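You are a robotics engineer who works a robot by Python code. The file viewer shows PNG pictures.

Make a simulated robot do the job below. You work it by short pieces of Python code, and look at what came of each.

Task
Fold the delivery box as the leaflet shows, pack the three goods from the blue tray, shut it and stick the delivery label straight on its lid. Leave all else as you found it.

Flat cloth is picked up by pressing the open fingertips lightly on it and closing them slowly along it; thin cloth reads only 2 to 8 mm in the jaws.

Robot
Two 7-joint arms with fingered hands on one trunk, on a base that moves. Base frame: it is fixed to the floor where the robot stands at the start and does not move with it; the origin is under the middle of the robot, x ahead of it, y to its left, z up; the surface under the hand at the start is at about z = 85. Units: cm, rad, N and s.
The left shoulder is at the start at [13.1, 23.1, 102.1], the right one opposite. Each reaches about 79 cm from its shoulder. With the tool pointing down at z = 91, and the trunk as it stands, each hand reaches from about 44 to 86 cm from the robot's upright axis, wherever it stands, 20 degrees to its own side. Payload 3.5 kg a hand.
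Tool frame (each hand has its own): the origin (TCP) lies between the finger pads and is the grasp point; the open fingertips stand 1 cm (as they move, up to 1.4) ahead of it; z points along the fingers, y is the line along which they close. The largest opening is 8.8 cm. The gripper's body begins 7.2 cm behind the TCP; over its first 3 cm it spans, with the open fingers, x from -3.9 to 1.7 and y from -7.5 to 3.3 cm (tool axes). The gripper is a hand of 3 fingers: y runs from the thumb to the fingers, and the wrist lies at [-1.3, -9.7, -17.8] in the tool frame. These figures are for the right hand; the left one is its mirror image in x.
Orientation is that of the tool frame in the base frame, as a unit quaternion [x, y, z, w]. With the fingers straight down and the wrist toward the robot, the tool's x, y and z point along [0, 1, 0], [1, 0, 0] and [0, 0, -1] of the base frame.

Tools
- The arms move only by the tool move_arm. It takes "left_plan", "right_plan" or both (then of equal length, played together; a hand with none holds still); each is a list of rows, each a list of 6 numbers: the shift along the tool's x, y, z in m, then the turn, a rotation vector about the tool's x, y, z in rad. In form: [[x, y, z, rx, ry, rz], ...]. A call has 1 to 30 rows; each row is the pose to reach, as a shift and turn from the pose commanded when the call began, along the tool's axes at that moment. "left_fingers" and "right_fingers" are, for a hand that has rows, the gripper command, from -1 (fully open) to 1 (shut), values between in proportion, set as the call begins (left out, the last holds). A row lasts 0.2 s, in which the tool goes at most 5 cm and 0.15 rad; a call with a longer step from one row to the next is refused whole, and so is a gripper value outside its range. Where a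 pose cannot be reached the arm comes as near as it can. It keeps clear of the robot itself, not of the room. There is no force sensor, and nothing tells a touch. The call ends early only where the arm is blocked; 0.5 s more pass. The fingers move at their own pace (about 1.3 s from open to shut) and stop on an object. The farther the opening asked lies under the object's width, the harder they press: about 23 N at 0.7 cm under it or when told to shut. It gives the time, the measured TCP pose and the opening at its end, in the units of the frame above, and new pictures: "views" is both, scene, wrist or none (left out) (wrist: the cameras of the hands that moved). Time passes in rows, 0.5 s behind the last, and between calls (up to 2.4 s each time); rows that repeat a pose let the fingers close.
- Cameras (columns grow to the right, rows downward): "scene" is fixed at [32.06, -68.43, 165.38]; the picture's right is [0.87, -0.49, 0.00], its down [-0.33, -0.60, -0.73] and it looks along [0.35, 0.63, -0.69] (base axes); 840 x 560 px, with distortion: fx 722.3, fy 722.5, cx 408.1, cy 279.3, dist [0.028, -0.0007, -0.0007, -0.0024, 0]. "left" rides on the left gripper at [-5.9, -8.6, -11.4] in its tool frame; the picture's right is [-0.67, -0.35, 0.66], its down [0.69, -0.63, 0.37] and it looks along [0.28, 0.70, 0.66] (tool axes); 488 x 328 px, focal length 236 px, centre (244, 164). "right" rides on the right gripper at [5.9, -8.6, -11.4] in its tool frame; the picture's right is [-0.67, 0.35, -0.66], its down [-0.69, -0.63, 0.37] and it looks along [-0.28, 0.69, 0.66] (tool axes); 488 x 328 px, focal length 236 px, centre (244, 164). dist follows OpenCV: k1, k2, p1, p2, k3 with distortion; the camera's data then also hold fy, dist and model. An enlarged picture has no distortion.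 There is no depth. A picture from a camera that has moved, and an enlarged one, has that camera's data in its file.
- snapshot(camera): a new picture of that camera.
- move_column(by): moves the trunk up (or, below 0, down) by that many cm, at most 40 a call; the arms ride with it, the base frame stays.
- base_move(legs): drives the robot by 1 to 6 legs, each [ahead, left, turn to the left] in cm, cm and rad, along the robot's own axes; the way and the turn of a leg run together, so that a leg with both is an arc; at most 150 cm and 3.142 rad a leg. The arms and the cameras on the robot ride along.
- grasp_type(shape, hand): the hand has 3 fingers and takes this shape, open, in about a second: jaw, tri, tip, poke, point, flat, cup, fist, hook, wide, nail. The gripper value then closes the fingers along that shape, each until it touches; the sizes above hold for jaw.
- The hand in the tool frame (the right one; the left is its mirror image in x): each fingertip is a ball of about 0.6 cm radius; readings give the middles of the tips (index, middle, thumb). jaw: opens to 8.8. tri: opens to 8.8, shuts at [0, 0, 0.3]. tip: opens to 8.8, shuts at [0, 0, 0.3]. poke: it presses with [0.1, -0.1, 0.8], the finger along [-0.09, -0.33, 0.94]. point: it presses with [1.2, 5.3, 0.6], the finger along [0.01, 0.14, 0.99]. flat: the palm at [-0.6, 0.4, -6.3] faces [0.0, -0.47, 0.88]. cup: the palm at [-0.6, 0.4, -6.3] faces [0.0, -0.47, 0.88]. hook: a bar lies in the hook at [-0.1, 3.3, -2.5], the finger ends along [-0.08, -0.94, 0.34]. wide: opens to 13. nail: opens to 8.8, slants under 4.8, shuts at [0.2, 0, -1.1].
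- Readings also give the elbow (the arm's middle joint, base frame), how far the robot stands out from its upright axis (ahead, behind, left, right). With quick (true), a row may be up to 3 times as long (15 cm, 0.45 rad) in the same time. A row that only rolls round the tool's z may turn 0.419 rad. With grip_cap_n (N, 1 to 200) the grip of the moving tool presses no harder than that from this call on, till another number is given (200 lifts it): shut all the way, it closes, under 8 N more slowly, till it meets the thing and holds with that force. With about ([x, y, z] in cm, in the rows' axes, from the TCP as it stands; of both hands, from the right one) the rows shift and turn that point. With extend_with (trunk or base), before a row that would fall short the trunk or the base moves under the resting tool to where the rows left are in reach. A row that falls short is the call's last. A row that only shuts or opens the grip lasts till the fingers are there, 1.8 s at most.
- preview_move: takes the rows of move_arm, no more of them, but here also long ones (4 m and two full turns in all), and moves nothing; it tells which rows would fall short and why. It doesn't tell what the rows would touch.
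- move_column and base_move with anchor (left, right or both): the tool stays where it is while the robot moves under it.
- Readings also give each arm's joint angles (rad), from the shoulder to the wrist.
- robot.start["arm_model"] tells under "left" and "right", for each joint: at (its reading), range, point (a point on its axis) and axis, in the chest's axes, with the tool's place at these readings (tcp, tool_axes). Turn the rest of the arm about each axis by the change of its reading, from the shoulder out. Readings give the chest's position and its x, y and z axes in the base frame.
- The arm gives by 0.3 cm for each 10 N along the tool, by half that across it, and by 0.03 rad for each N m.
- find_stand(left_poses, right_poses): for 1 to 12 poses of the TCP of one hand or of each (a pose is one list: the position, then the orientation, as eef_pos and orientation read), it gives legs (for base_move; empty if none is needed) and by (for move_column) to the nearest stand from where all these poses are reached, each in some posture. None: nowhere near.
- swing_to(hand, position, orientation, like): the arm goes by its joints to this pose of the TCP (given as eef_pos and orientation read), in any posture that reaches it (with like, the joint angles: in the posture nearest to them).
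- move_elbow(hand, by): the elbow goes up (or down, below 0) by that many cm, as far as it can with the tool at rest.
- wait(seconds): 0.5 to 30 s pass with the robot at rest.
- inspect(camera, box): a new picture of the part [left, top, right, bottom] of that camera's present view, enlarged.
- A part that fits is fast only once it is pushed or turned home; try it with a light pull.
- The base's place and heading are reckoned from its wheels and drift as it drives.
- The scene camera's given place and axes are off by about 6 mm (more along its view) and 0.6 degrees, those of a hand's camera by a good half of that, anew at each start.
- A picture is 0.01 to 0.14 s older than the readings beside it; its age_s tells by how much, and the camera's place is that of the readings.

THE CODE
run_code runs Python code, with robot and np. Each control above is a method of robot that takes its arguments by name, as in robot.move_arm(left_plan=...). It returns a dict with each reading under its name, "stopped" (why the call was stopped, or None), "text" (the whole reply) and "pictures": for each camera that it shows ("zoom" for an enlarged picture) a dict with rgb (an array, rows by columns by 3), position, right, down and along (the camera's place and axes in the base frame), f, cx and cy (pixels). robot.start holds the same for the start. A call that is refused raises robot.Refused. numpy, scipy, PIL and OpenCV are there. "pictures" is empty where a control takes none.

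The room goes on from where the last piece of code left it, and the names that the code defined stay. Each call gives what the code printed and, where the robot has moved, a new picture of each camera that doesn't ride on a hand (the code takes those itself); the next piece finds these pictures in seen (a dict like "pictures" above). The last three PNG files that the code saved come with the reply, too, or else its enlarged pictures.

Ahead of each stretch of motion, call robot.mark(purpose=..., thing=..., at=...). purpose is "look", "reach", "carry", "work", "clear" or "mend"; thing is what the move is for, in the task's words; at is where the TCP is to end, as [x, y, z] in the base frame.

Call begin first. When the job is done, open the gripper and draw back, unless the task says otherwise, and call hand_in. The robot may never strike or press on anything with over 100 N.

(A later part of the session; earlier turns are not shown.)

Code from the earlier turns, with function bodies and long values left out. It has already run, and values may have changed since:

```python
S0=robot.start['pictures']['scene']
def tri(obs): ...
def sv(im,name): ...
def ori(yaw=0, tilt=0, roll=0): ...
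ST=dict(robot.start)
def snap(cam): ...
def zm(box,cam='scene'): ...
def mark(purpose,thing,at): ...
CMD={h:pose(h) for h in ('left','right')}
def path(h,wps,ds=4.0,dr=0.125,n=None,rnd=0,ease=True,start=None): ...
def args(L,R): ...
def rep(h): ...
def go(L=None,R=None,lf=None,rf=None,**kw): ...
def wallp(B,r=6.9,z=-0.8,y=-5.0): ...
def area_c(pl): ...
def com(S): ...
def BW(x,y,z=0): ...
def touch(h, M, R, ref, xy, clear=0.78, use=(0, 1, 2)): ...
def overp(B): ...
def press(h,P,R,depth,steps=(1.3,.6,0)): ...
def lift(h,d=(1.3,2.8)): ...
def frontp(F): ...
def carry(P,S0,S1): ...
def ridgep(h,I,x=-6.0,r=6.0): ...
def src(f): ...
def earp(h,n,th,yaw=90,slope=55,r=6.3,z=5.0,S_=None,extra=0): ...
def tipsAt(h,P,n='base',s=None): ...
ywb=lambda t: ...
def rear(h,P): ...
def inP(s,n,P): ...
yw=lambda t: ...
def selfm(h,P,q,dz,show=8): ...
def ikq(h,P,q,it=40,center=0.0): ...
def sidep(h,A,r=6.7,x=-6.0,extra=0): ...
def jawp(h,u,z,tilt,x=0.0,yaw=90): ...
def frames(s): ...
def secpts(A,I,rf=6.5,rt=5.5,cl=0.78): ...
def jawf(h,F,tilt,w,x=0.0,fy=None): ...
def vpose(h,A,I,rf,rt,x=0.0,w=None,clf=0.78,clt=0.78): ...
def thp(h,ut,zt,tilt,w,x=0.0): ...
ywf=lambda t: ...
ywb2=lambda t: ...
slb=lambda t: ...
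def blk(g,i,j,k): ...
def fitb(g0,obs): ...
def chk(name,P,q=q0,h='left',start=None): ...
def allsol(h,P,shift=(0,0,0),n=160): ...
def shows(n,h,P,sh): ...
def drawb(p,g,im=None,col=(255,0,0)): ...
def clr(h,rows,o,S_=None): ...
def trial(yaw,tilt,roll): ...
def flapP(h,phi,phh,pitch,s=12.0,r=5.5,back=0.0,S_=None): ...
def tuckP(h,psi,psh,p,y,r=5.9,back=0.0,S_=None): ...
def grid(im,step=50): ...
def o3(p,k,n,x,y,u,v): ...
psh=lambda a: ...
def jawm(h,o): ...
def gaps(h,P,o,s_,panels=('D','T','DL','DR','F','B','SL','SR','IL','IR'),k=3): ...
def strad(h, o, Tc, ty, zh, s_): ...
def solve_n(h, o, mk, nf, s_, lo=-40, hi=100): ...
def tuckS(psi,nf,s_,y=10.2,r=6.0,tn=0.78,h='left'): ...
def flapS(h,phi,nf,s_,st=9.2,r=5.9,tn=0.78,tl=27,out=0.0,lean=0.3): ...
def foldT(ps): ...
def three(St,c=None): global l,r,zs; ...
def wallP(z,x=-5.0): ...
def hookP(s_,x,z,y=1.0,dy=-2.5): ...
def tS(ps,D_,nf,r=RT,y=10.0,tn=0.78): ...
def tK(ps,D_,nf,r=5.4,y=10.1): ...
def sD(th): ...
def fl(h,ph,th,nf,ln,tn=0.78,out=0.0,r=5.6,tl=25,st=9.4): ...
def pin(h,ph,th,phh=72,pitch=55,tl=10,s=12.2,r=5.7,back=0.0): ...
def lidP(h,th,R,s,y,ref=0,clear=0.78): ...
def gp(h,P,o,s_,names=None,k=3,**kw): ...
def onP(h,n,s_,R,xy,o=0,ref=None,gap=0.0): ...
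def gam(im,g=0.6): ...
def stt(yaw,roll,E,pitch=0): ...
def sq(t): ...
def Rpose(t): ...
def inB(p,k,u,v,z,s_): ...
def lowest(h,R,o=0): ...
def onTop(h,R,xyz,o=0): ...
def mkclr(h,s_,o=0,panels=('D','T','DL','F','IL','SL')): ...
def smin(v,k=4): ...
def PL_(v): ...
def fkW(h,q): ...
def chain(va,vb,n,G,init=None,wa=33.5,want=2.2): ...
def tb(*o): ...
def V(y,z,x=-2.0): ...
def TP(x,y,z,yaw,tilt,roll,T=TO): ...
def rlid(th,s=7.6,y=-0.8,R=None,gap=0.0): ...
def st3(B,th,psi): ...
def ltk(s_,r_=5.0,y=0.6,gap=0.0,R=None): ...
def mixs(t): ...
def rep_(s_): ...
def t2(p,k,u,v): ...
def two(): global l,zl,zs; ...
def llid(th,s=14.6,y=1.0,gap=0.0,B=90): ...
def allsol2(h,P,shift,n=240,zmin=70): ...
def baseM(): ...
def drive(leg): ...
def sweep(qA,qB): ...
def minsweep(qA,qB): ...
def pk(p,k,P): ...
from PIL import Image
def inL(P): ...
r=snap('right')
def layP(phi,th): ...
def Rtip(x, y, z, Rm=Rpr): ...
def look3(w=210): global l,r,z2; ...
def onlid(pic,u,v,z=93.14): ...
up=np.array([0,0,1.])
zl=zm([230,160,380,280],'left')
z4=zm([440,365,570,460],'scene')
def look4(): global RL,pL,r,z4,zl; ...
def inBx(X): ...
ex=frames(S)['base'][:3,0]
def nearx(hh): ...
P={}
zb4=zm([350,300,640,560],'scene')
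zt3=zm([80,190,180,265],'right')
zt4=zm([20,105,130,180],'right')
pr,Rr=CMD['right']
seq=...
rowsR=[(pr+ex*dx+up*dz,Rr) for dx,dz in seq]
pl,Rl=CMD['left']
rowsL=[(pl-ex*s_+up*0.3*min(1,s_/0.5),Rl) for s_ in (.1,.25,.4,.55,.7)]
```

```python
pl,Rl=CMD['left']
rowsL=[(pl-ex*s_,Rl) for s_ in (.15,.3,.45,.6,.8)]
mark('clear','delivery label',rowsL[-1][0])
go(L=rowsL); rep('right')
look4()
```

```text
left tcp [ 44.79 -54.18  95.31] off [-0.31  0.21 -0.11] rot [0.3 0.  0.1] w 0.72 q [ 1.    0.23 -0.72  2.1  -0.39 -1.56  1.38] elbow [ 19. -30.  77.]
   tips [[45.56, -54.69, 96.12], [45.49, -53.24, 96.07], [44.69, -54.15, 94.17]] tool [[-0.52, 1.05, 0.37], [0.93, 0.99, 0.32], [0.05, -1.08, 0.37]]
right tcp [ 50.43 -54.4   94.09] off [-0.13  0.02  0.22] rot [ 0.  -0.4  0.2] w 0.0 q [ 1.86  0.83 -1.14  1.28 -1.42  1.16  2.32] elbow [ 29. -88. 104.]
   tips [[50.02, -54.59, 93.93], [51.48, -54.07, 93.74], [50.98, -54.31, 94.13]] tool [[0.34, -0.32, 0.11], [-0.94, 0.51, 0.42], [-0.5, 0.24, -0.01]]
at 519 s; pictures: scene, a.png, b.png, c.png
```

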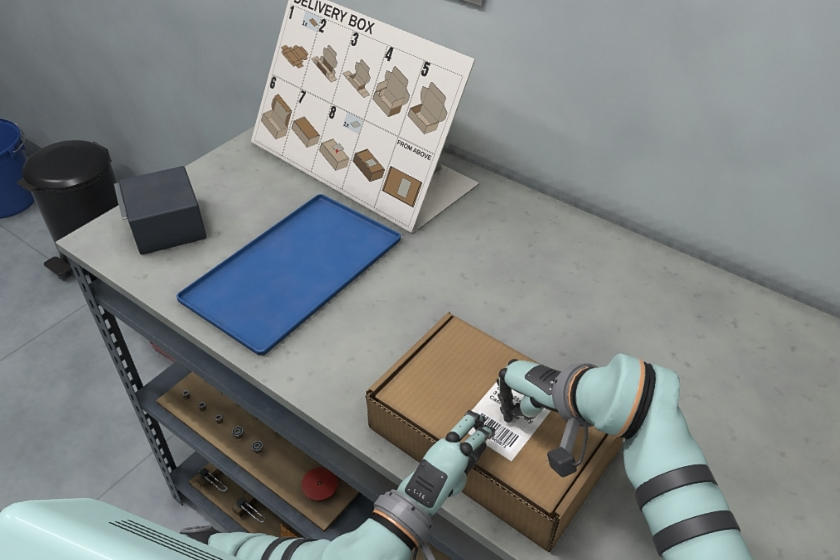

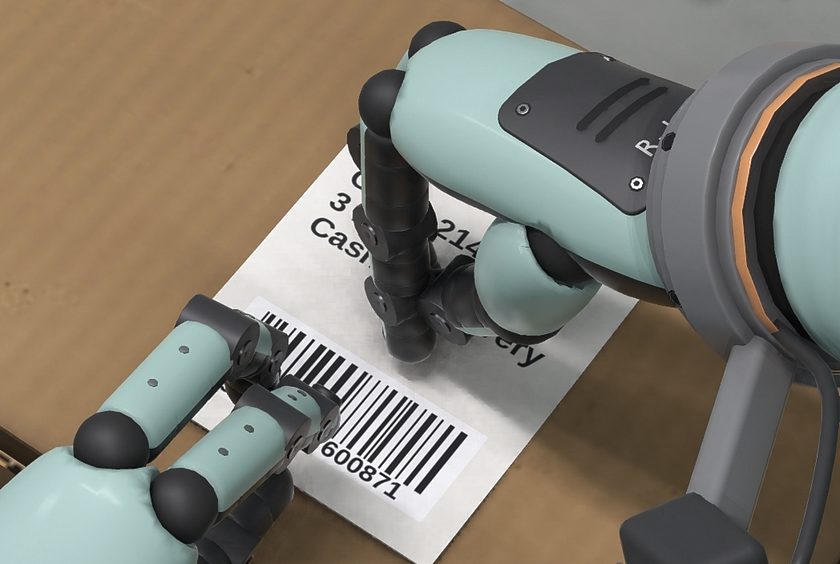

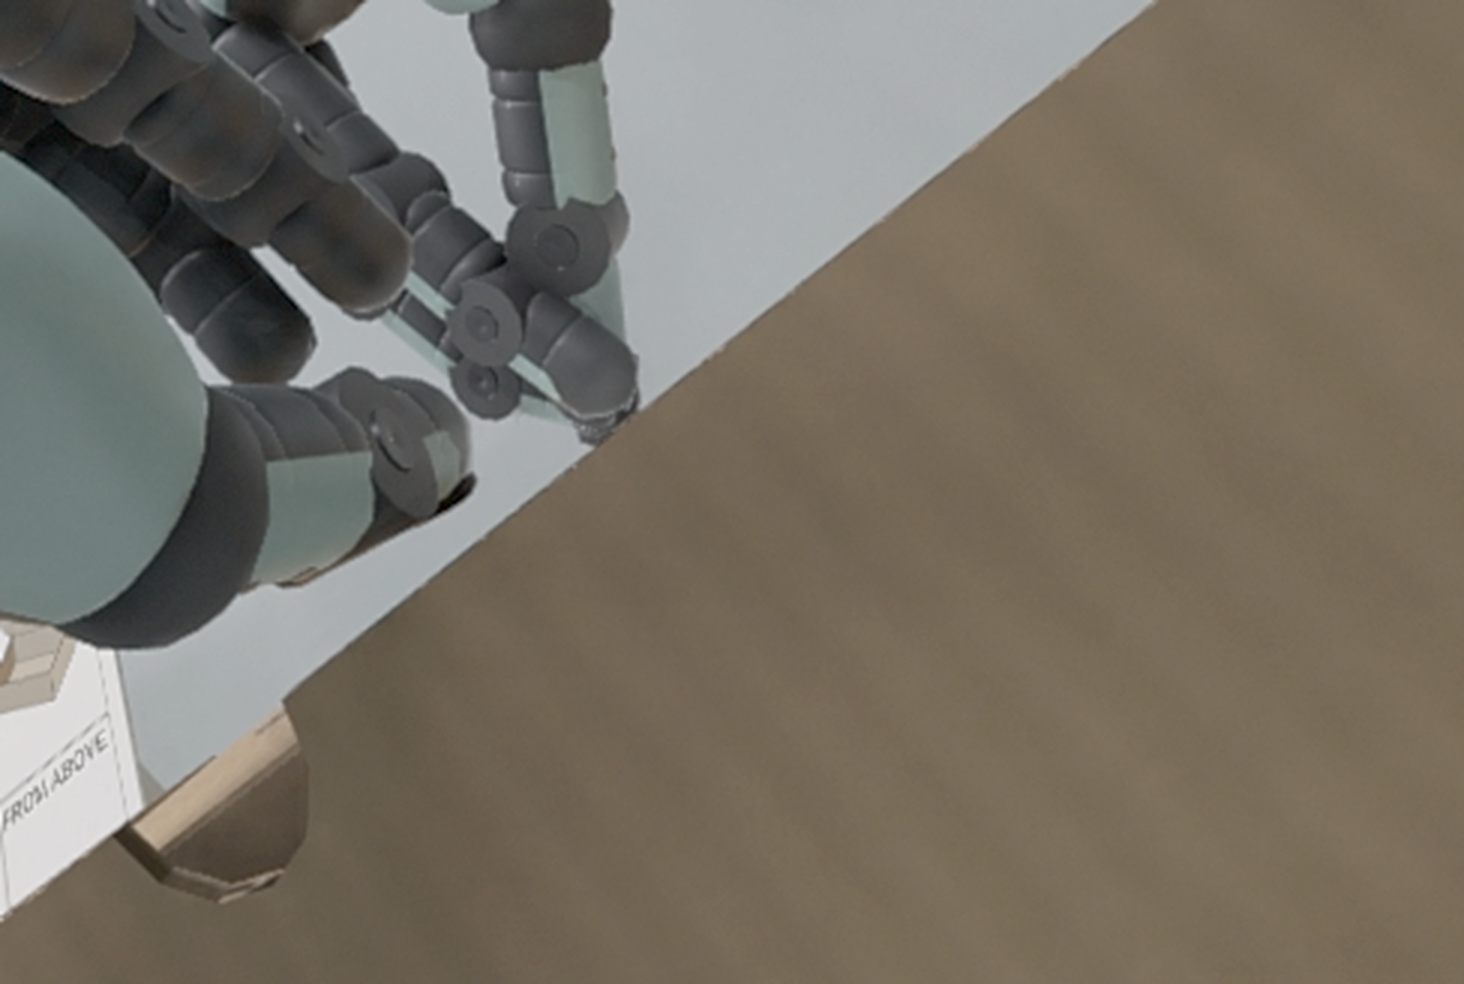

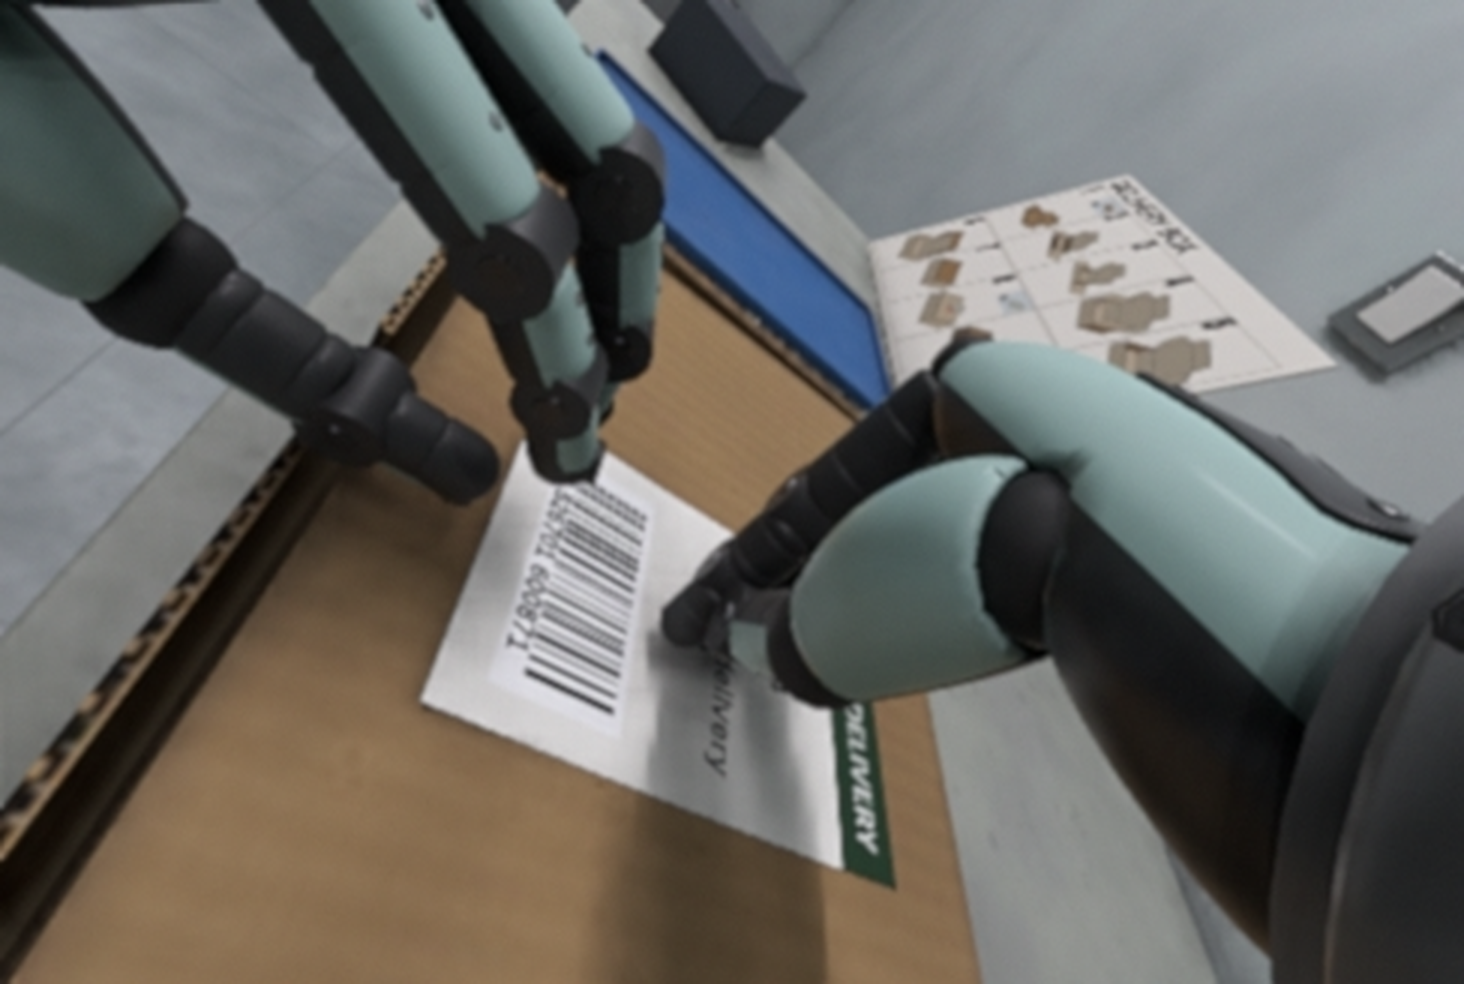

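```python
pl,Rl=CMD['left']; pr,Rr=CMD['right']
Lend=(np.array([43.,-32.,104.]),ori(-8,62,0))
rowsL=path('left',[(pl+np.array([-1.2,0.5,3.5]),Rl),Lend],ds=3.6,rnd=1.5)
seq=[(0,0.1),(0,.5),(-.3,1.0),(-1.5,1.3),(-2.8,1.1),(-3.2,0.6),(-3.2,.2),(-3.2,-.1),(-3.2,-.25),(-3.2,-.25)]
rowsR=[(pr+ex*dx+up*dz,Rr) for dx,dz in seq]
n=max(len(rowsL),len(rowsR)); rowsL+=[rowsL[-1]]*(n-len(rowsL)); rowsR+=[rowsR[-1]]*(n-len(rowsR))
for a_,b_ in zip(rowsL,rowsR): print(inBx(a_[0]),inBx(b_[0]))
t=robot.preview_move(**args(rowsL,rowsR))['text']; print(t)
assert 'every row is in reach' in t
mark('work','delivery label',rowsR[-1][0])
go(L=rowsL,R=rowsR)
zb5=zm([350,300,640,560],'scene'); sv(zb5['rgb'],'a.png')
l=snap('left'); r=snap('right')
sv(np.array(Image.fromarray(l['rgb']).resize((1464,984),Image.LANCZOS)),'b.png')
sv(np.array(Image.fromarray(r['rgb']).resize((1464,984),Image.LANCZOS)),'c.png')
```

```text
[-7.06 -2.31 12.07] [-0.97 -2.49  8.8 ]
[-7.74 -0.34 14.15] [-0.97 -2.49  9.2 ]
[-7.93  2.81 14.88] [-1.27 -2.49  9.7 ]
[-8.11  5.95 15.61] [-2.47 -2.49 10.  ]
[-8.3   9.1  16.35] [-3.77 -2.49  9.8 ]
[-8.49 12.24 17.08] [-4.17 -2.49  9.3 ]
[-8.67 15.38 17.81] [-4.17 -2.49  8.9 ]
[-8.86 18.53 18.54] [-4.17 -2.49  8.6 ]
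[-8.93 19.79 18.83] [-4.17 -2.49  8.45]
[-8.93 19.79 18.83] [-4.17 -2.49  8.45]
every row is in reach
left fingertips at the last pose, as now bent (base frame): [[53.1, -12.4, 104.6], [52.6, -10.9, 104.6], [51.9, -12.1, 102.8]]
right fingertips at the last pose, as now bent (base frame): [[64.7, -31.4, 93.3], [65.8, -30.4, 93.2], [65.5, -30.9, 93.5]]
left tcp [ 42.77 -31.75 103.85] off [-0.23  0.25 -0.15] rot [ 0.1 -0.4  0.2] w 0.72 q [ 0.76  0.8   0.08  2.47  0.59 -1.33  1.03] elbow [ 13. -12.  82.]
   tips [[43.51, -32.38, 104.61], [43.64, -30.93, 104.58], [42.61, -31.67, 102.72]] tool [[-0.52, 1.05, 0.37], [0.93, 0.99, 0.32], [0.05, -1.08, 0.37]]
right tcp [ 47.31 -54.23  93.94] off [-0.05  0.13  0.32] rot [ 0.  -0.5 -0. ] w 0.0 q [ 1.84  0.9  -1.13  1.47 -1.45  1.09  2.46] elbow [ 27. -90. 104.]
   tips [[46.9, -54.42, 93.78], [48.35, -53.91, 93.6], [47.85, -54.14, 93.98]] tool [[0.34, -0.32, 0.11], [-0.94, 0.51, 0.42], [-0.5, 0.24, -0.01]]
at 521 s; pictures: scene, a.png, b.png, c.png
```

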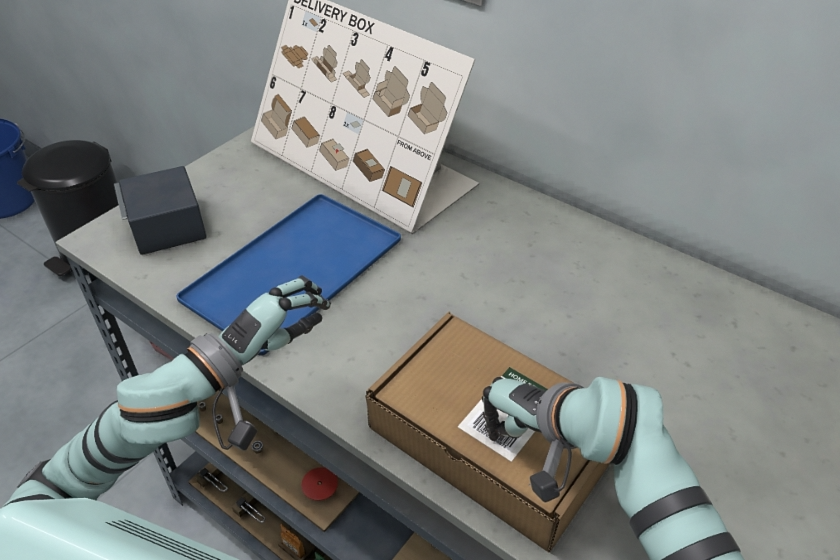

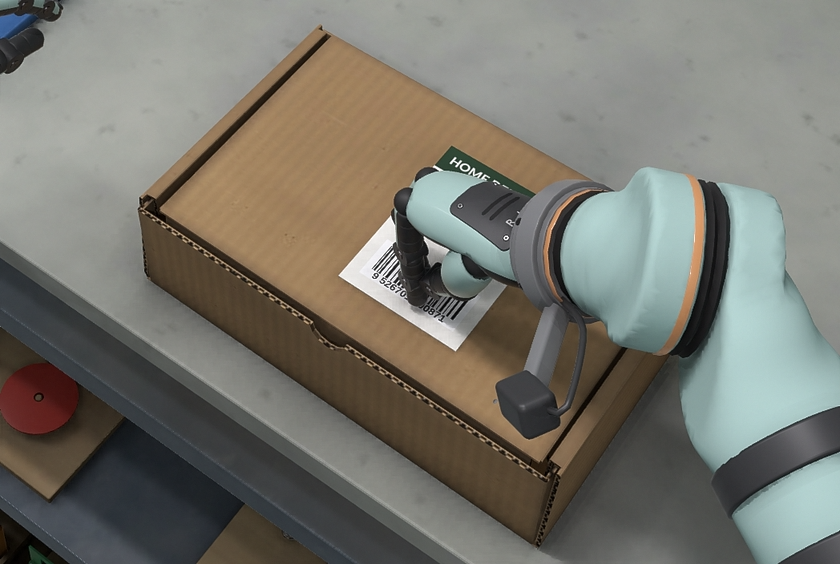

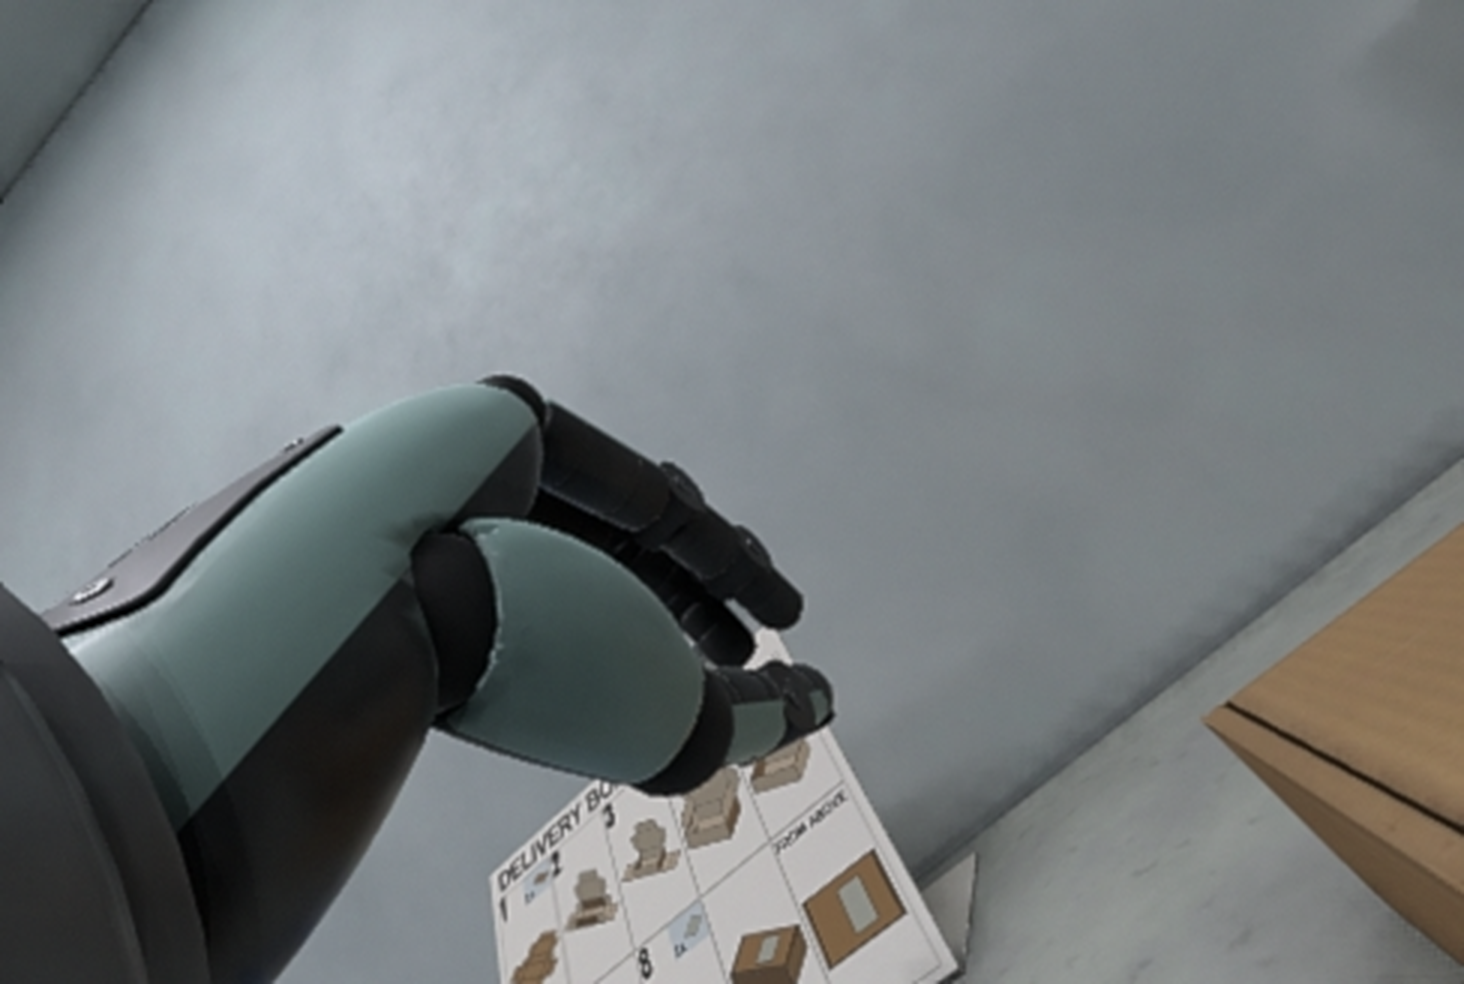

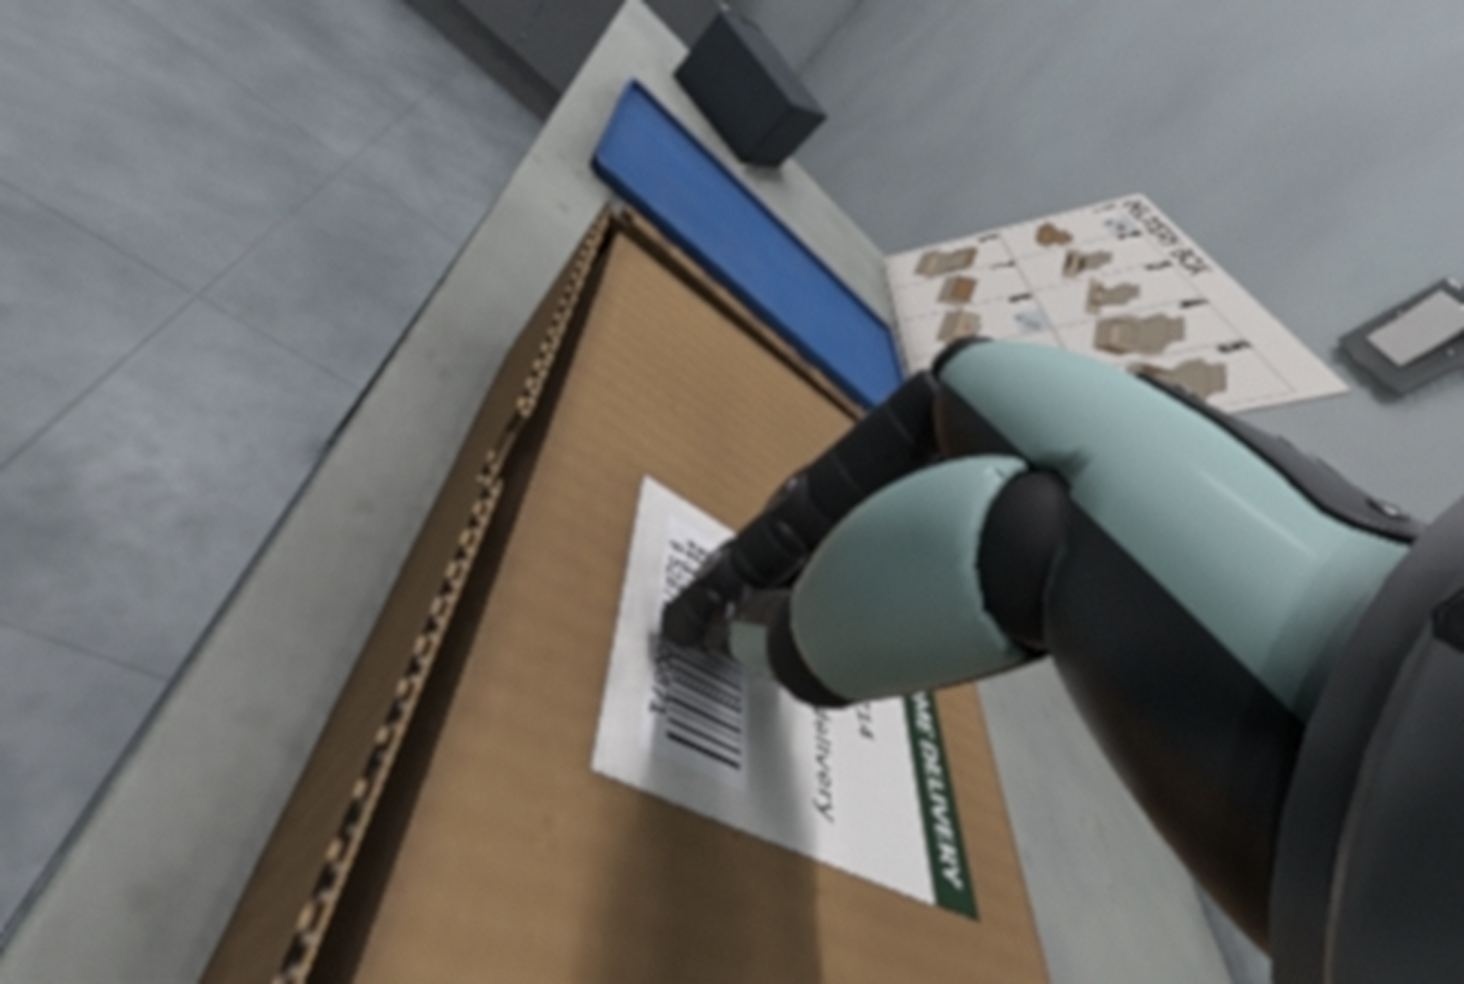

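```python
pr,Rr=CMD['right']
seq=[(0.3,.18),(1.3,.24),(2.6,.3),(3.9,.36),(5.2,.42),(6.4,.47),(7.1,.48),(7.2,.36),(7.2,.33),(7.2,.33),(7.2,.33),(7.2,.7),(7.2,1.6),(7.1,3.2)]
rowsR=[(pr+ex*dx+up*dz,Rr) for dx,dz in seq]
rowsL=[CMD['left']]*len(rowsR)
mark('work','delivery label',rowsR[9][0])
go(L=rowsL,R=rowsR,lf=-1)
zb5=zm([350,300,640,560],'scene'); sv(zb5['rgb'],'a.png')
z4=zm([440,355,590,470],'scene'); sv(z4['rgb'],'b.png')
r=snap('right')
sv(np.array(Image.fromarray(r['rgb']).resize((1464,984),Image.LANCZOS)),'c.png')
```

```text
left tcp [ 42.72 -31.78 103.86] off [-0.28  0.22 -0.14] rot [ 0.1 -0.3  0.3] w 8.26 q [ 0.77  0.8   0.08  2.48  0.6  -1.35  1.04] elbow [ 13. -12.  82.]
   tips [[45.16, -32.66, 108.22], [45.41, -31.27, 108.16], [40.48, -31.46, 99.38]] tool [[-0.53, 5.04, 0.22], [0.88, 5.01, 0.3], [0.0, -5.02, 0.08]]
right tcp [ 54.28 -54.51  96.69] off [-0.18 -0.02 -0.13] rot [-0.1  0.   0. ] w 0.0 q [ 1.95  0.71 -1.15  0.97 -1.38  1.31  2.12] elbow [ 29. -84. 106.]
   tips [[53.87, -54.82, 96.49], [55.32, -54.08, 96.22], [54.82, -54.42, 96.72]] tool [[0.3, -0.44, 0.13], [-0.92, 0.59, 0.56], [-0.5, 0.24, -0.01]]
at 525 s; pictures: scene, a.png, b.png, c.png
```

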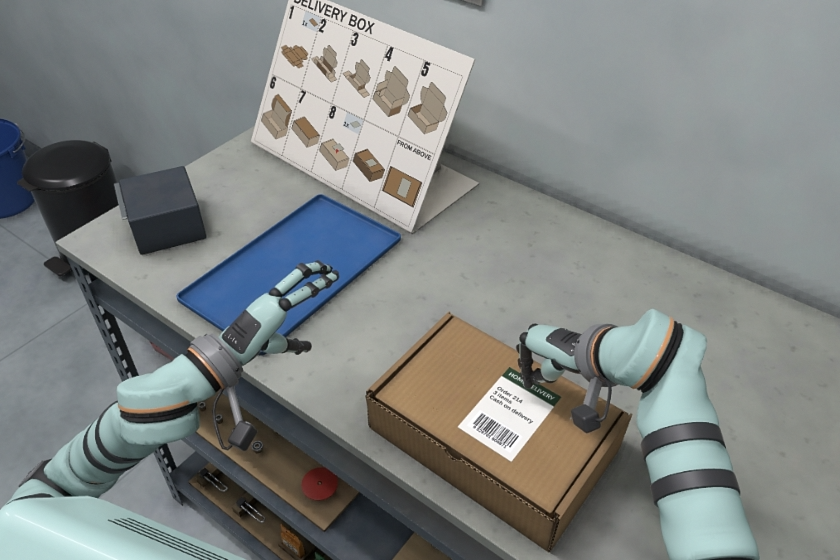

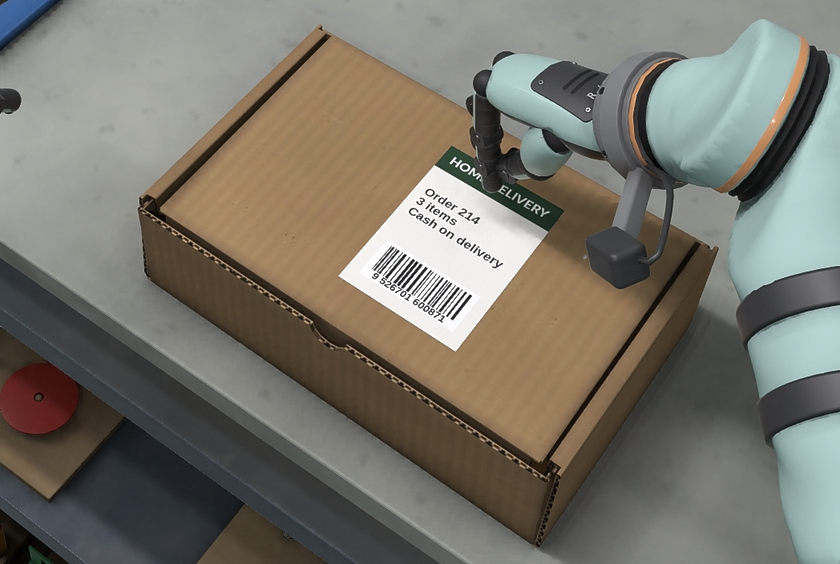

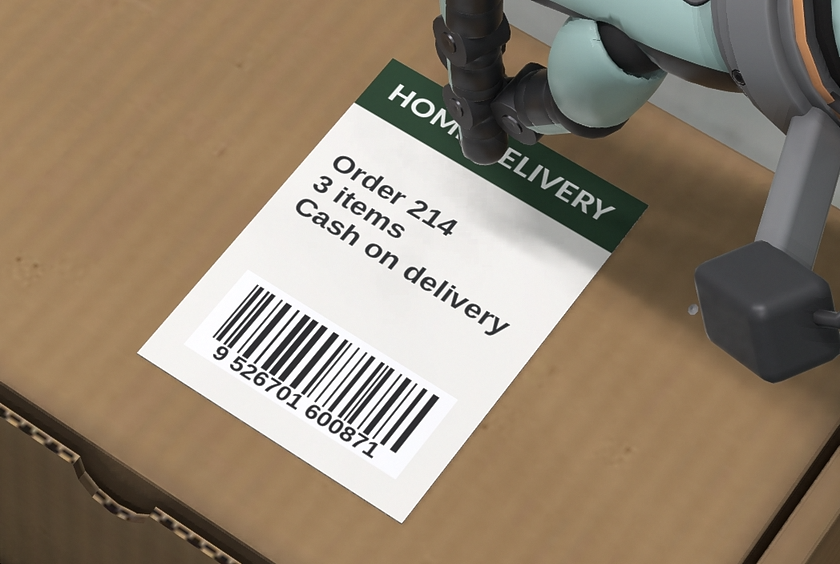

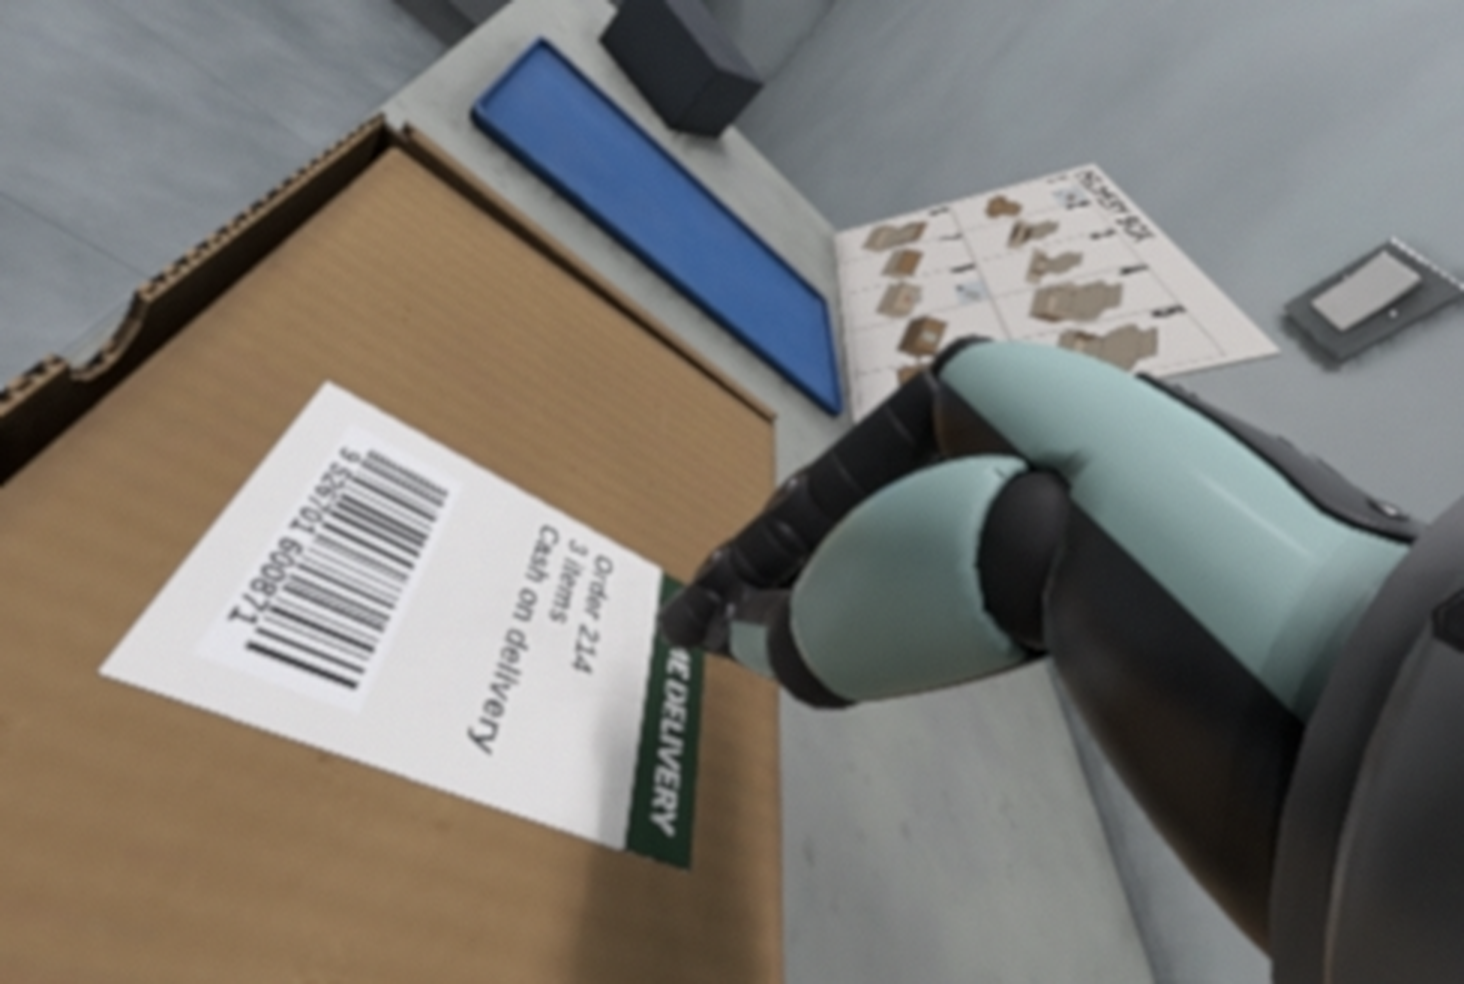

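```python
lab={'NL':((137,352),(327,381)),'NR':((401,522),(97,671)),'FR':((649,206),(689,870)),'FL':((393,58),None)}
for k,(a_,b_) in lab.items(): print(k,onlid(z4,*a_), tb((z4,*a_),t2(r,3,*b_)) if b_ else '')
for n,(u,v) in {'FL':(163,216),'FR':(540,461),'BL':(331,37),'BR':(694,244)}.items(): print('lid',n,onlid(zb5,u,v))
print('lid FL tri',tb((zb5,163,216),t2(r,3,395,146)),'front wall top L',tb((zb5,139,208),t2(r,3,385,115)))
zc=zm([375,375,425,412],'scene'); sv(zc['rgb'],'a.png')
zc2=zm([525,490,585,555],'scene'); sv(zc2['rgb'],'b.png')
zc3=zm([100,25,165,75],'right'); sv(np.array(Image.fromarray(gam(zc3['rgb'],0.7)).resize((976,656),Image.LANCZOS)),'c.png')
```

```text
NL [-5.92  1.71  7.97] [-5.73  1.83  7.67]
NR [-5.92 -5.86  7.97] [-5.71 -5.78  7.62]
FR [ 5.67 -5.81  7.97] [ 5.42 -5.89  8.28]
FL [5.69 1.82 7.97] 
lid FL [-8.85 11.82  7.97]
lid FR [ -8.59 -12.57   7.97]
lid BL [ 8.34 12.52  7.97]
lid BR [  8.17 -12.59   7.97]
lid FL tri [-8.47 12.13  7.7 ] front wall top L [-9.17 13.35  7.85]
at 525 s; pictures: a.png, b.png, c.png
```

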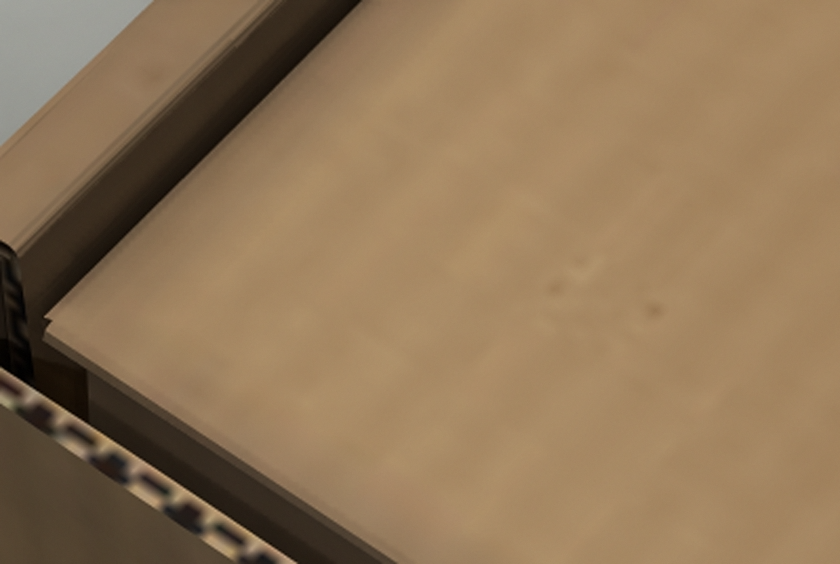

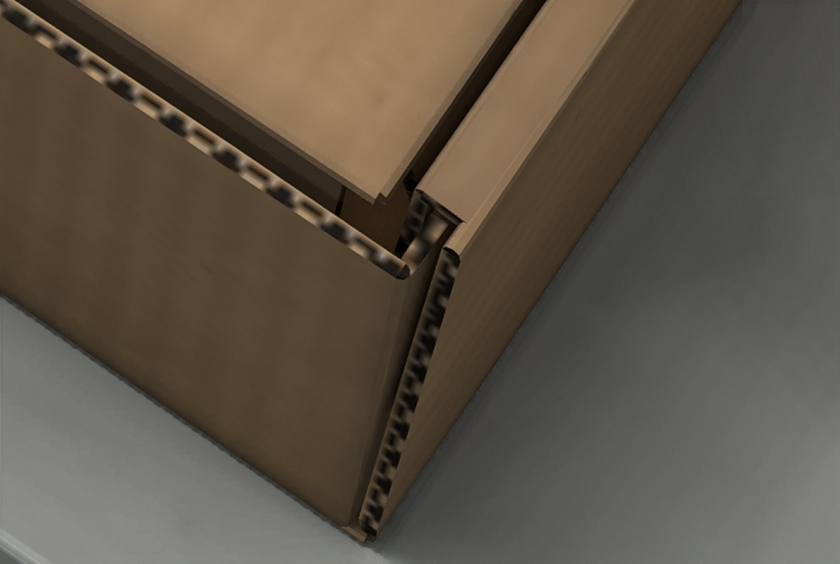

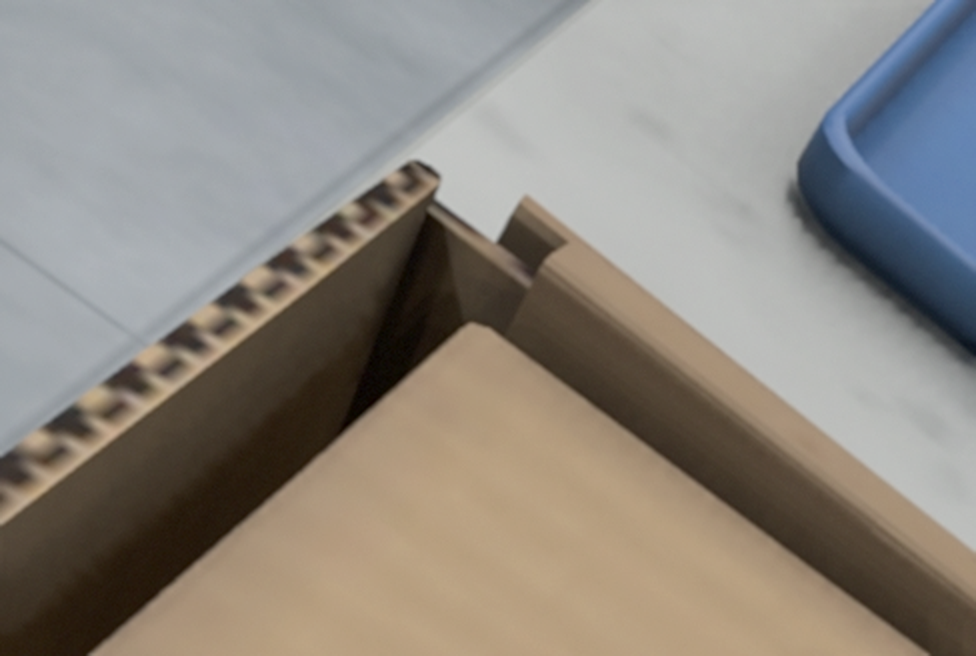

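```python
pr,Rr=CMD['right']
Rend=(np.array([48.,-74.,108.]),ori(60,15,0))
rowsR=path('right',[(pr+np.array([-0.5,-1.5,4.5]),Rr),Rend],ds=4.0,rnd=2)
t=robot.preview_move(**args(None,rowsR))['text']; print(t); assert 'every row is in reach' in t
mark('clear','delivery box',Rend[0])
go(R=rowsR,rf=-1)
zb6=zm([350,300,640,560],'scene'); sv(zb6['rgb'],'a.png')
sv(S0['rgb'],'b.png')
print(ST['left_width'],ST['right_width'])
```

```text
every row is in reach
right fingertips at the last pose, as now bent (base frame): [[72.8, -49.3, 107.7], [74.1, -48.4, 107.5], [73.7, -48.9, 107.9]]
right tcp [ 47.98 -74.2  107.96] off [-0.02 -0.2  -0.04] rot [-0.   0.   0.2] w 8.19 q [ 1.95  1.36 -1.04  1.44 -1.36  1.38  2.32] elbow [ 19. -99. 110.]
   tips [[49.96, -69.82, 109.04], [51.22, -70.35, 108.98], [45.7, -78.37, 106.53]] tool [[0.46, 4.9, 0.19], [-0.89, 5.04, 0.29], [-0.1, -4.96, 0.15]]
8.26 8.19
at 528 s; pictures: scene, a.png, b.png
```

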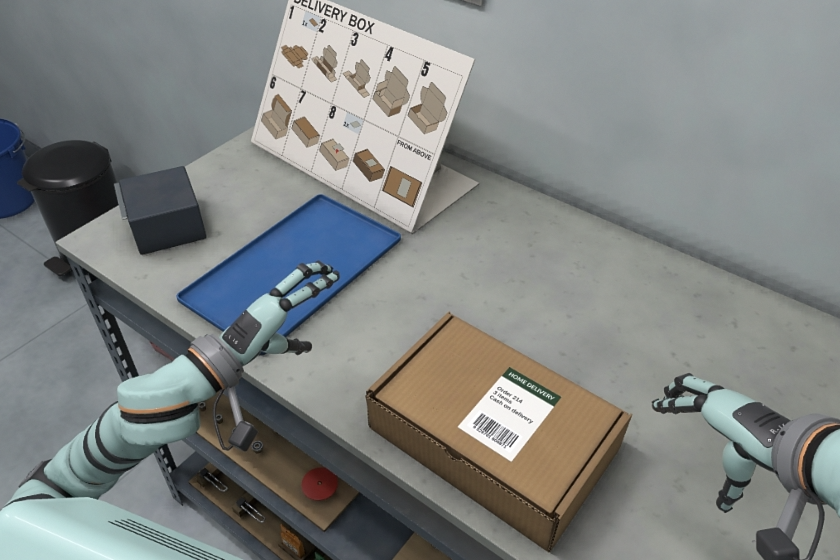

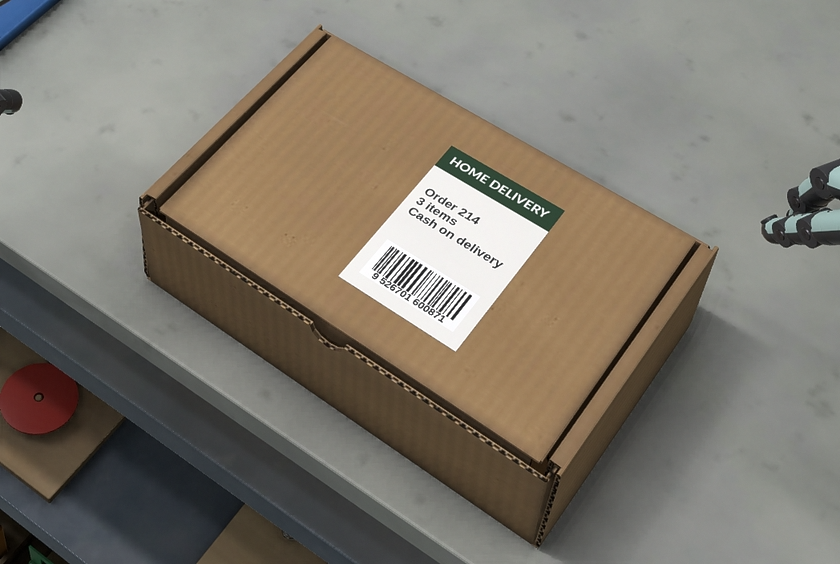

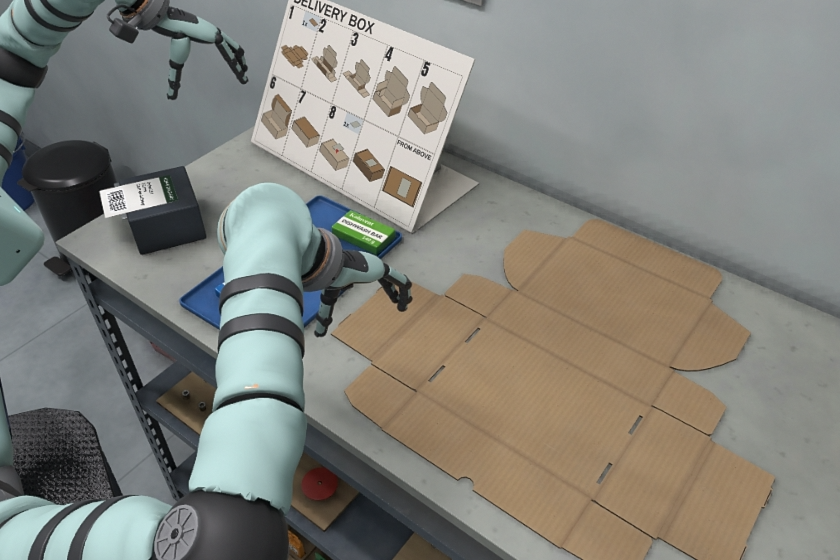

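Request:
hand_in()

```text
Handed in.
```

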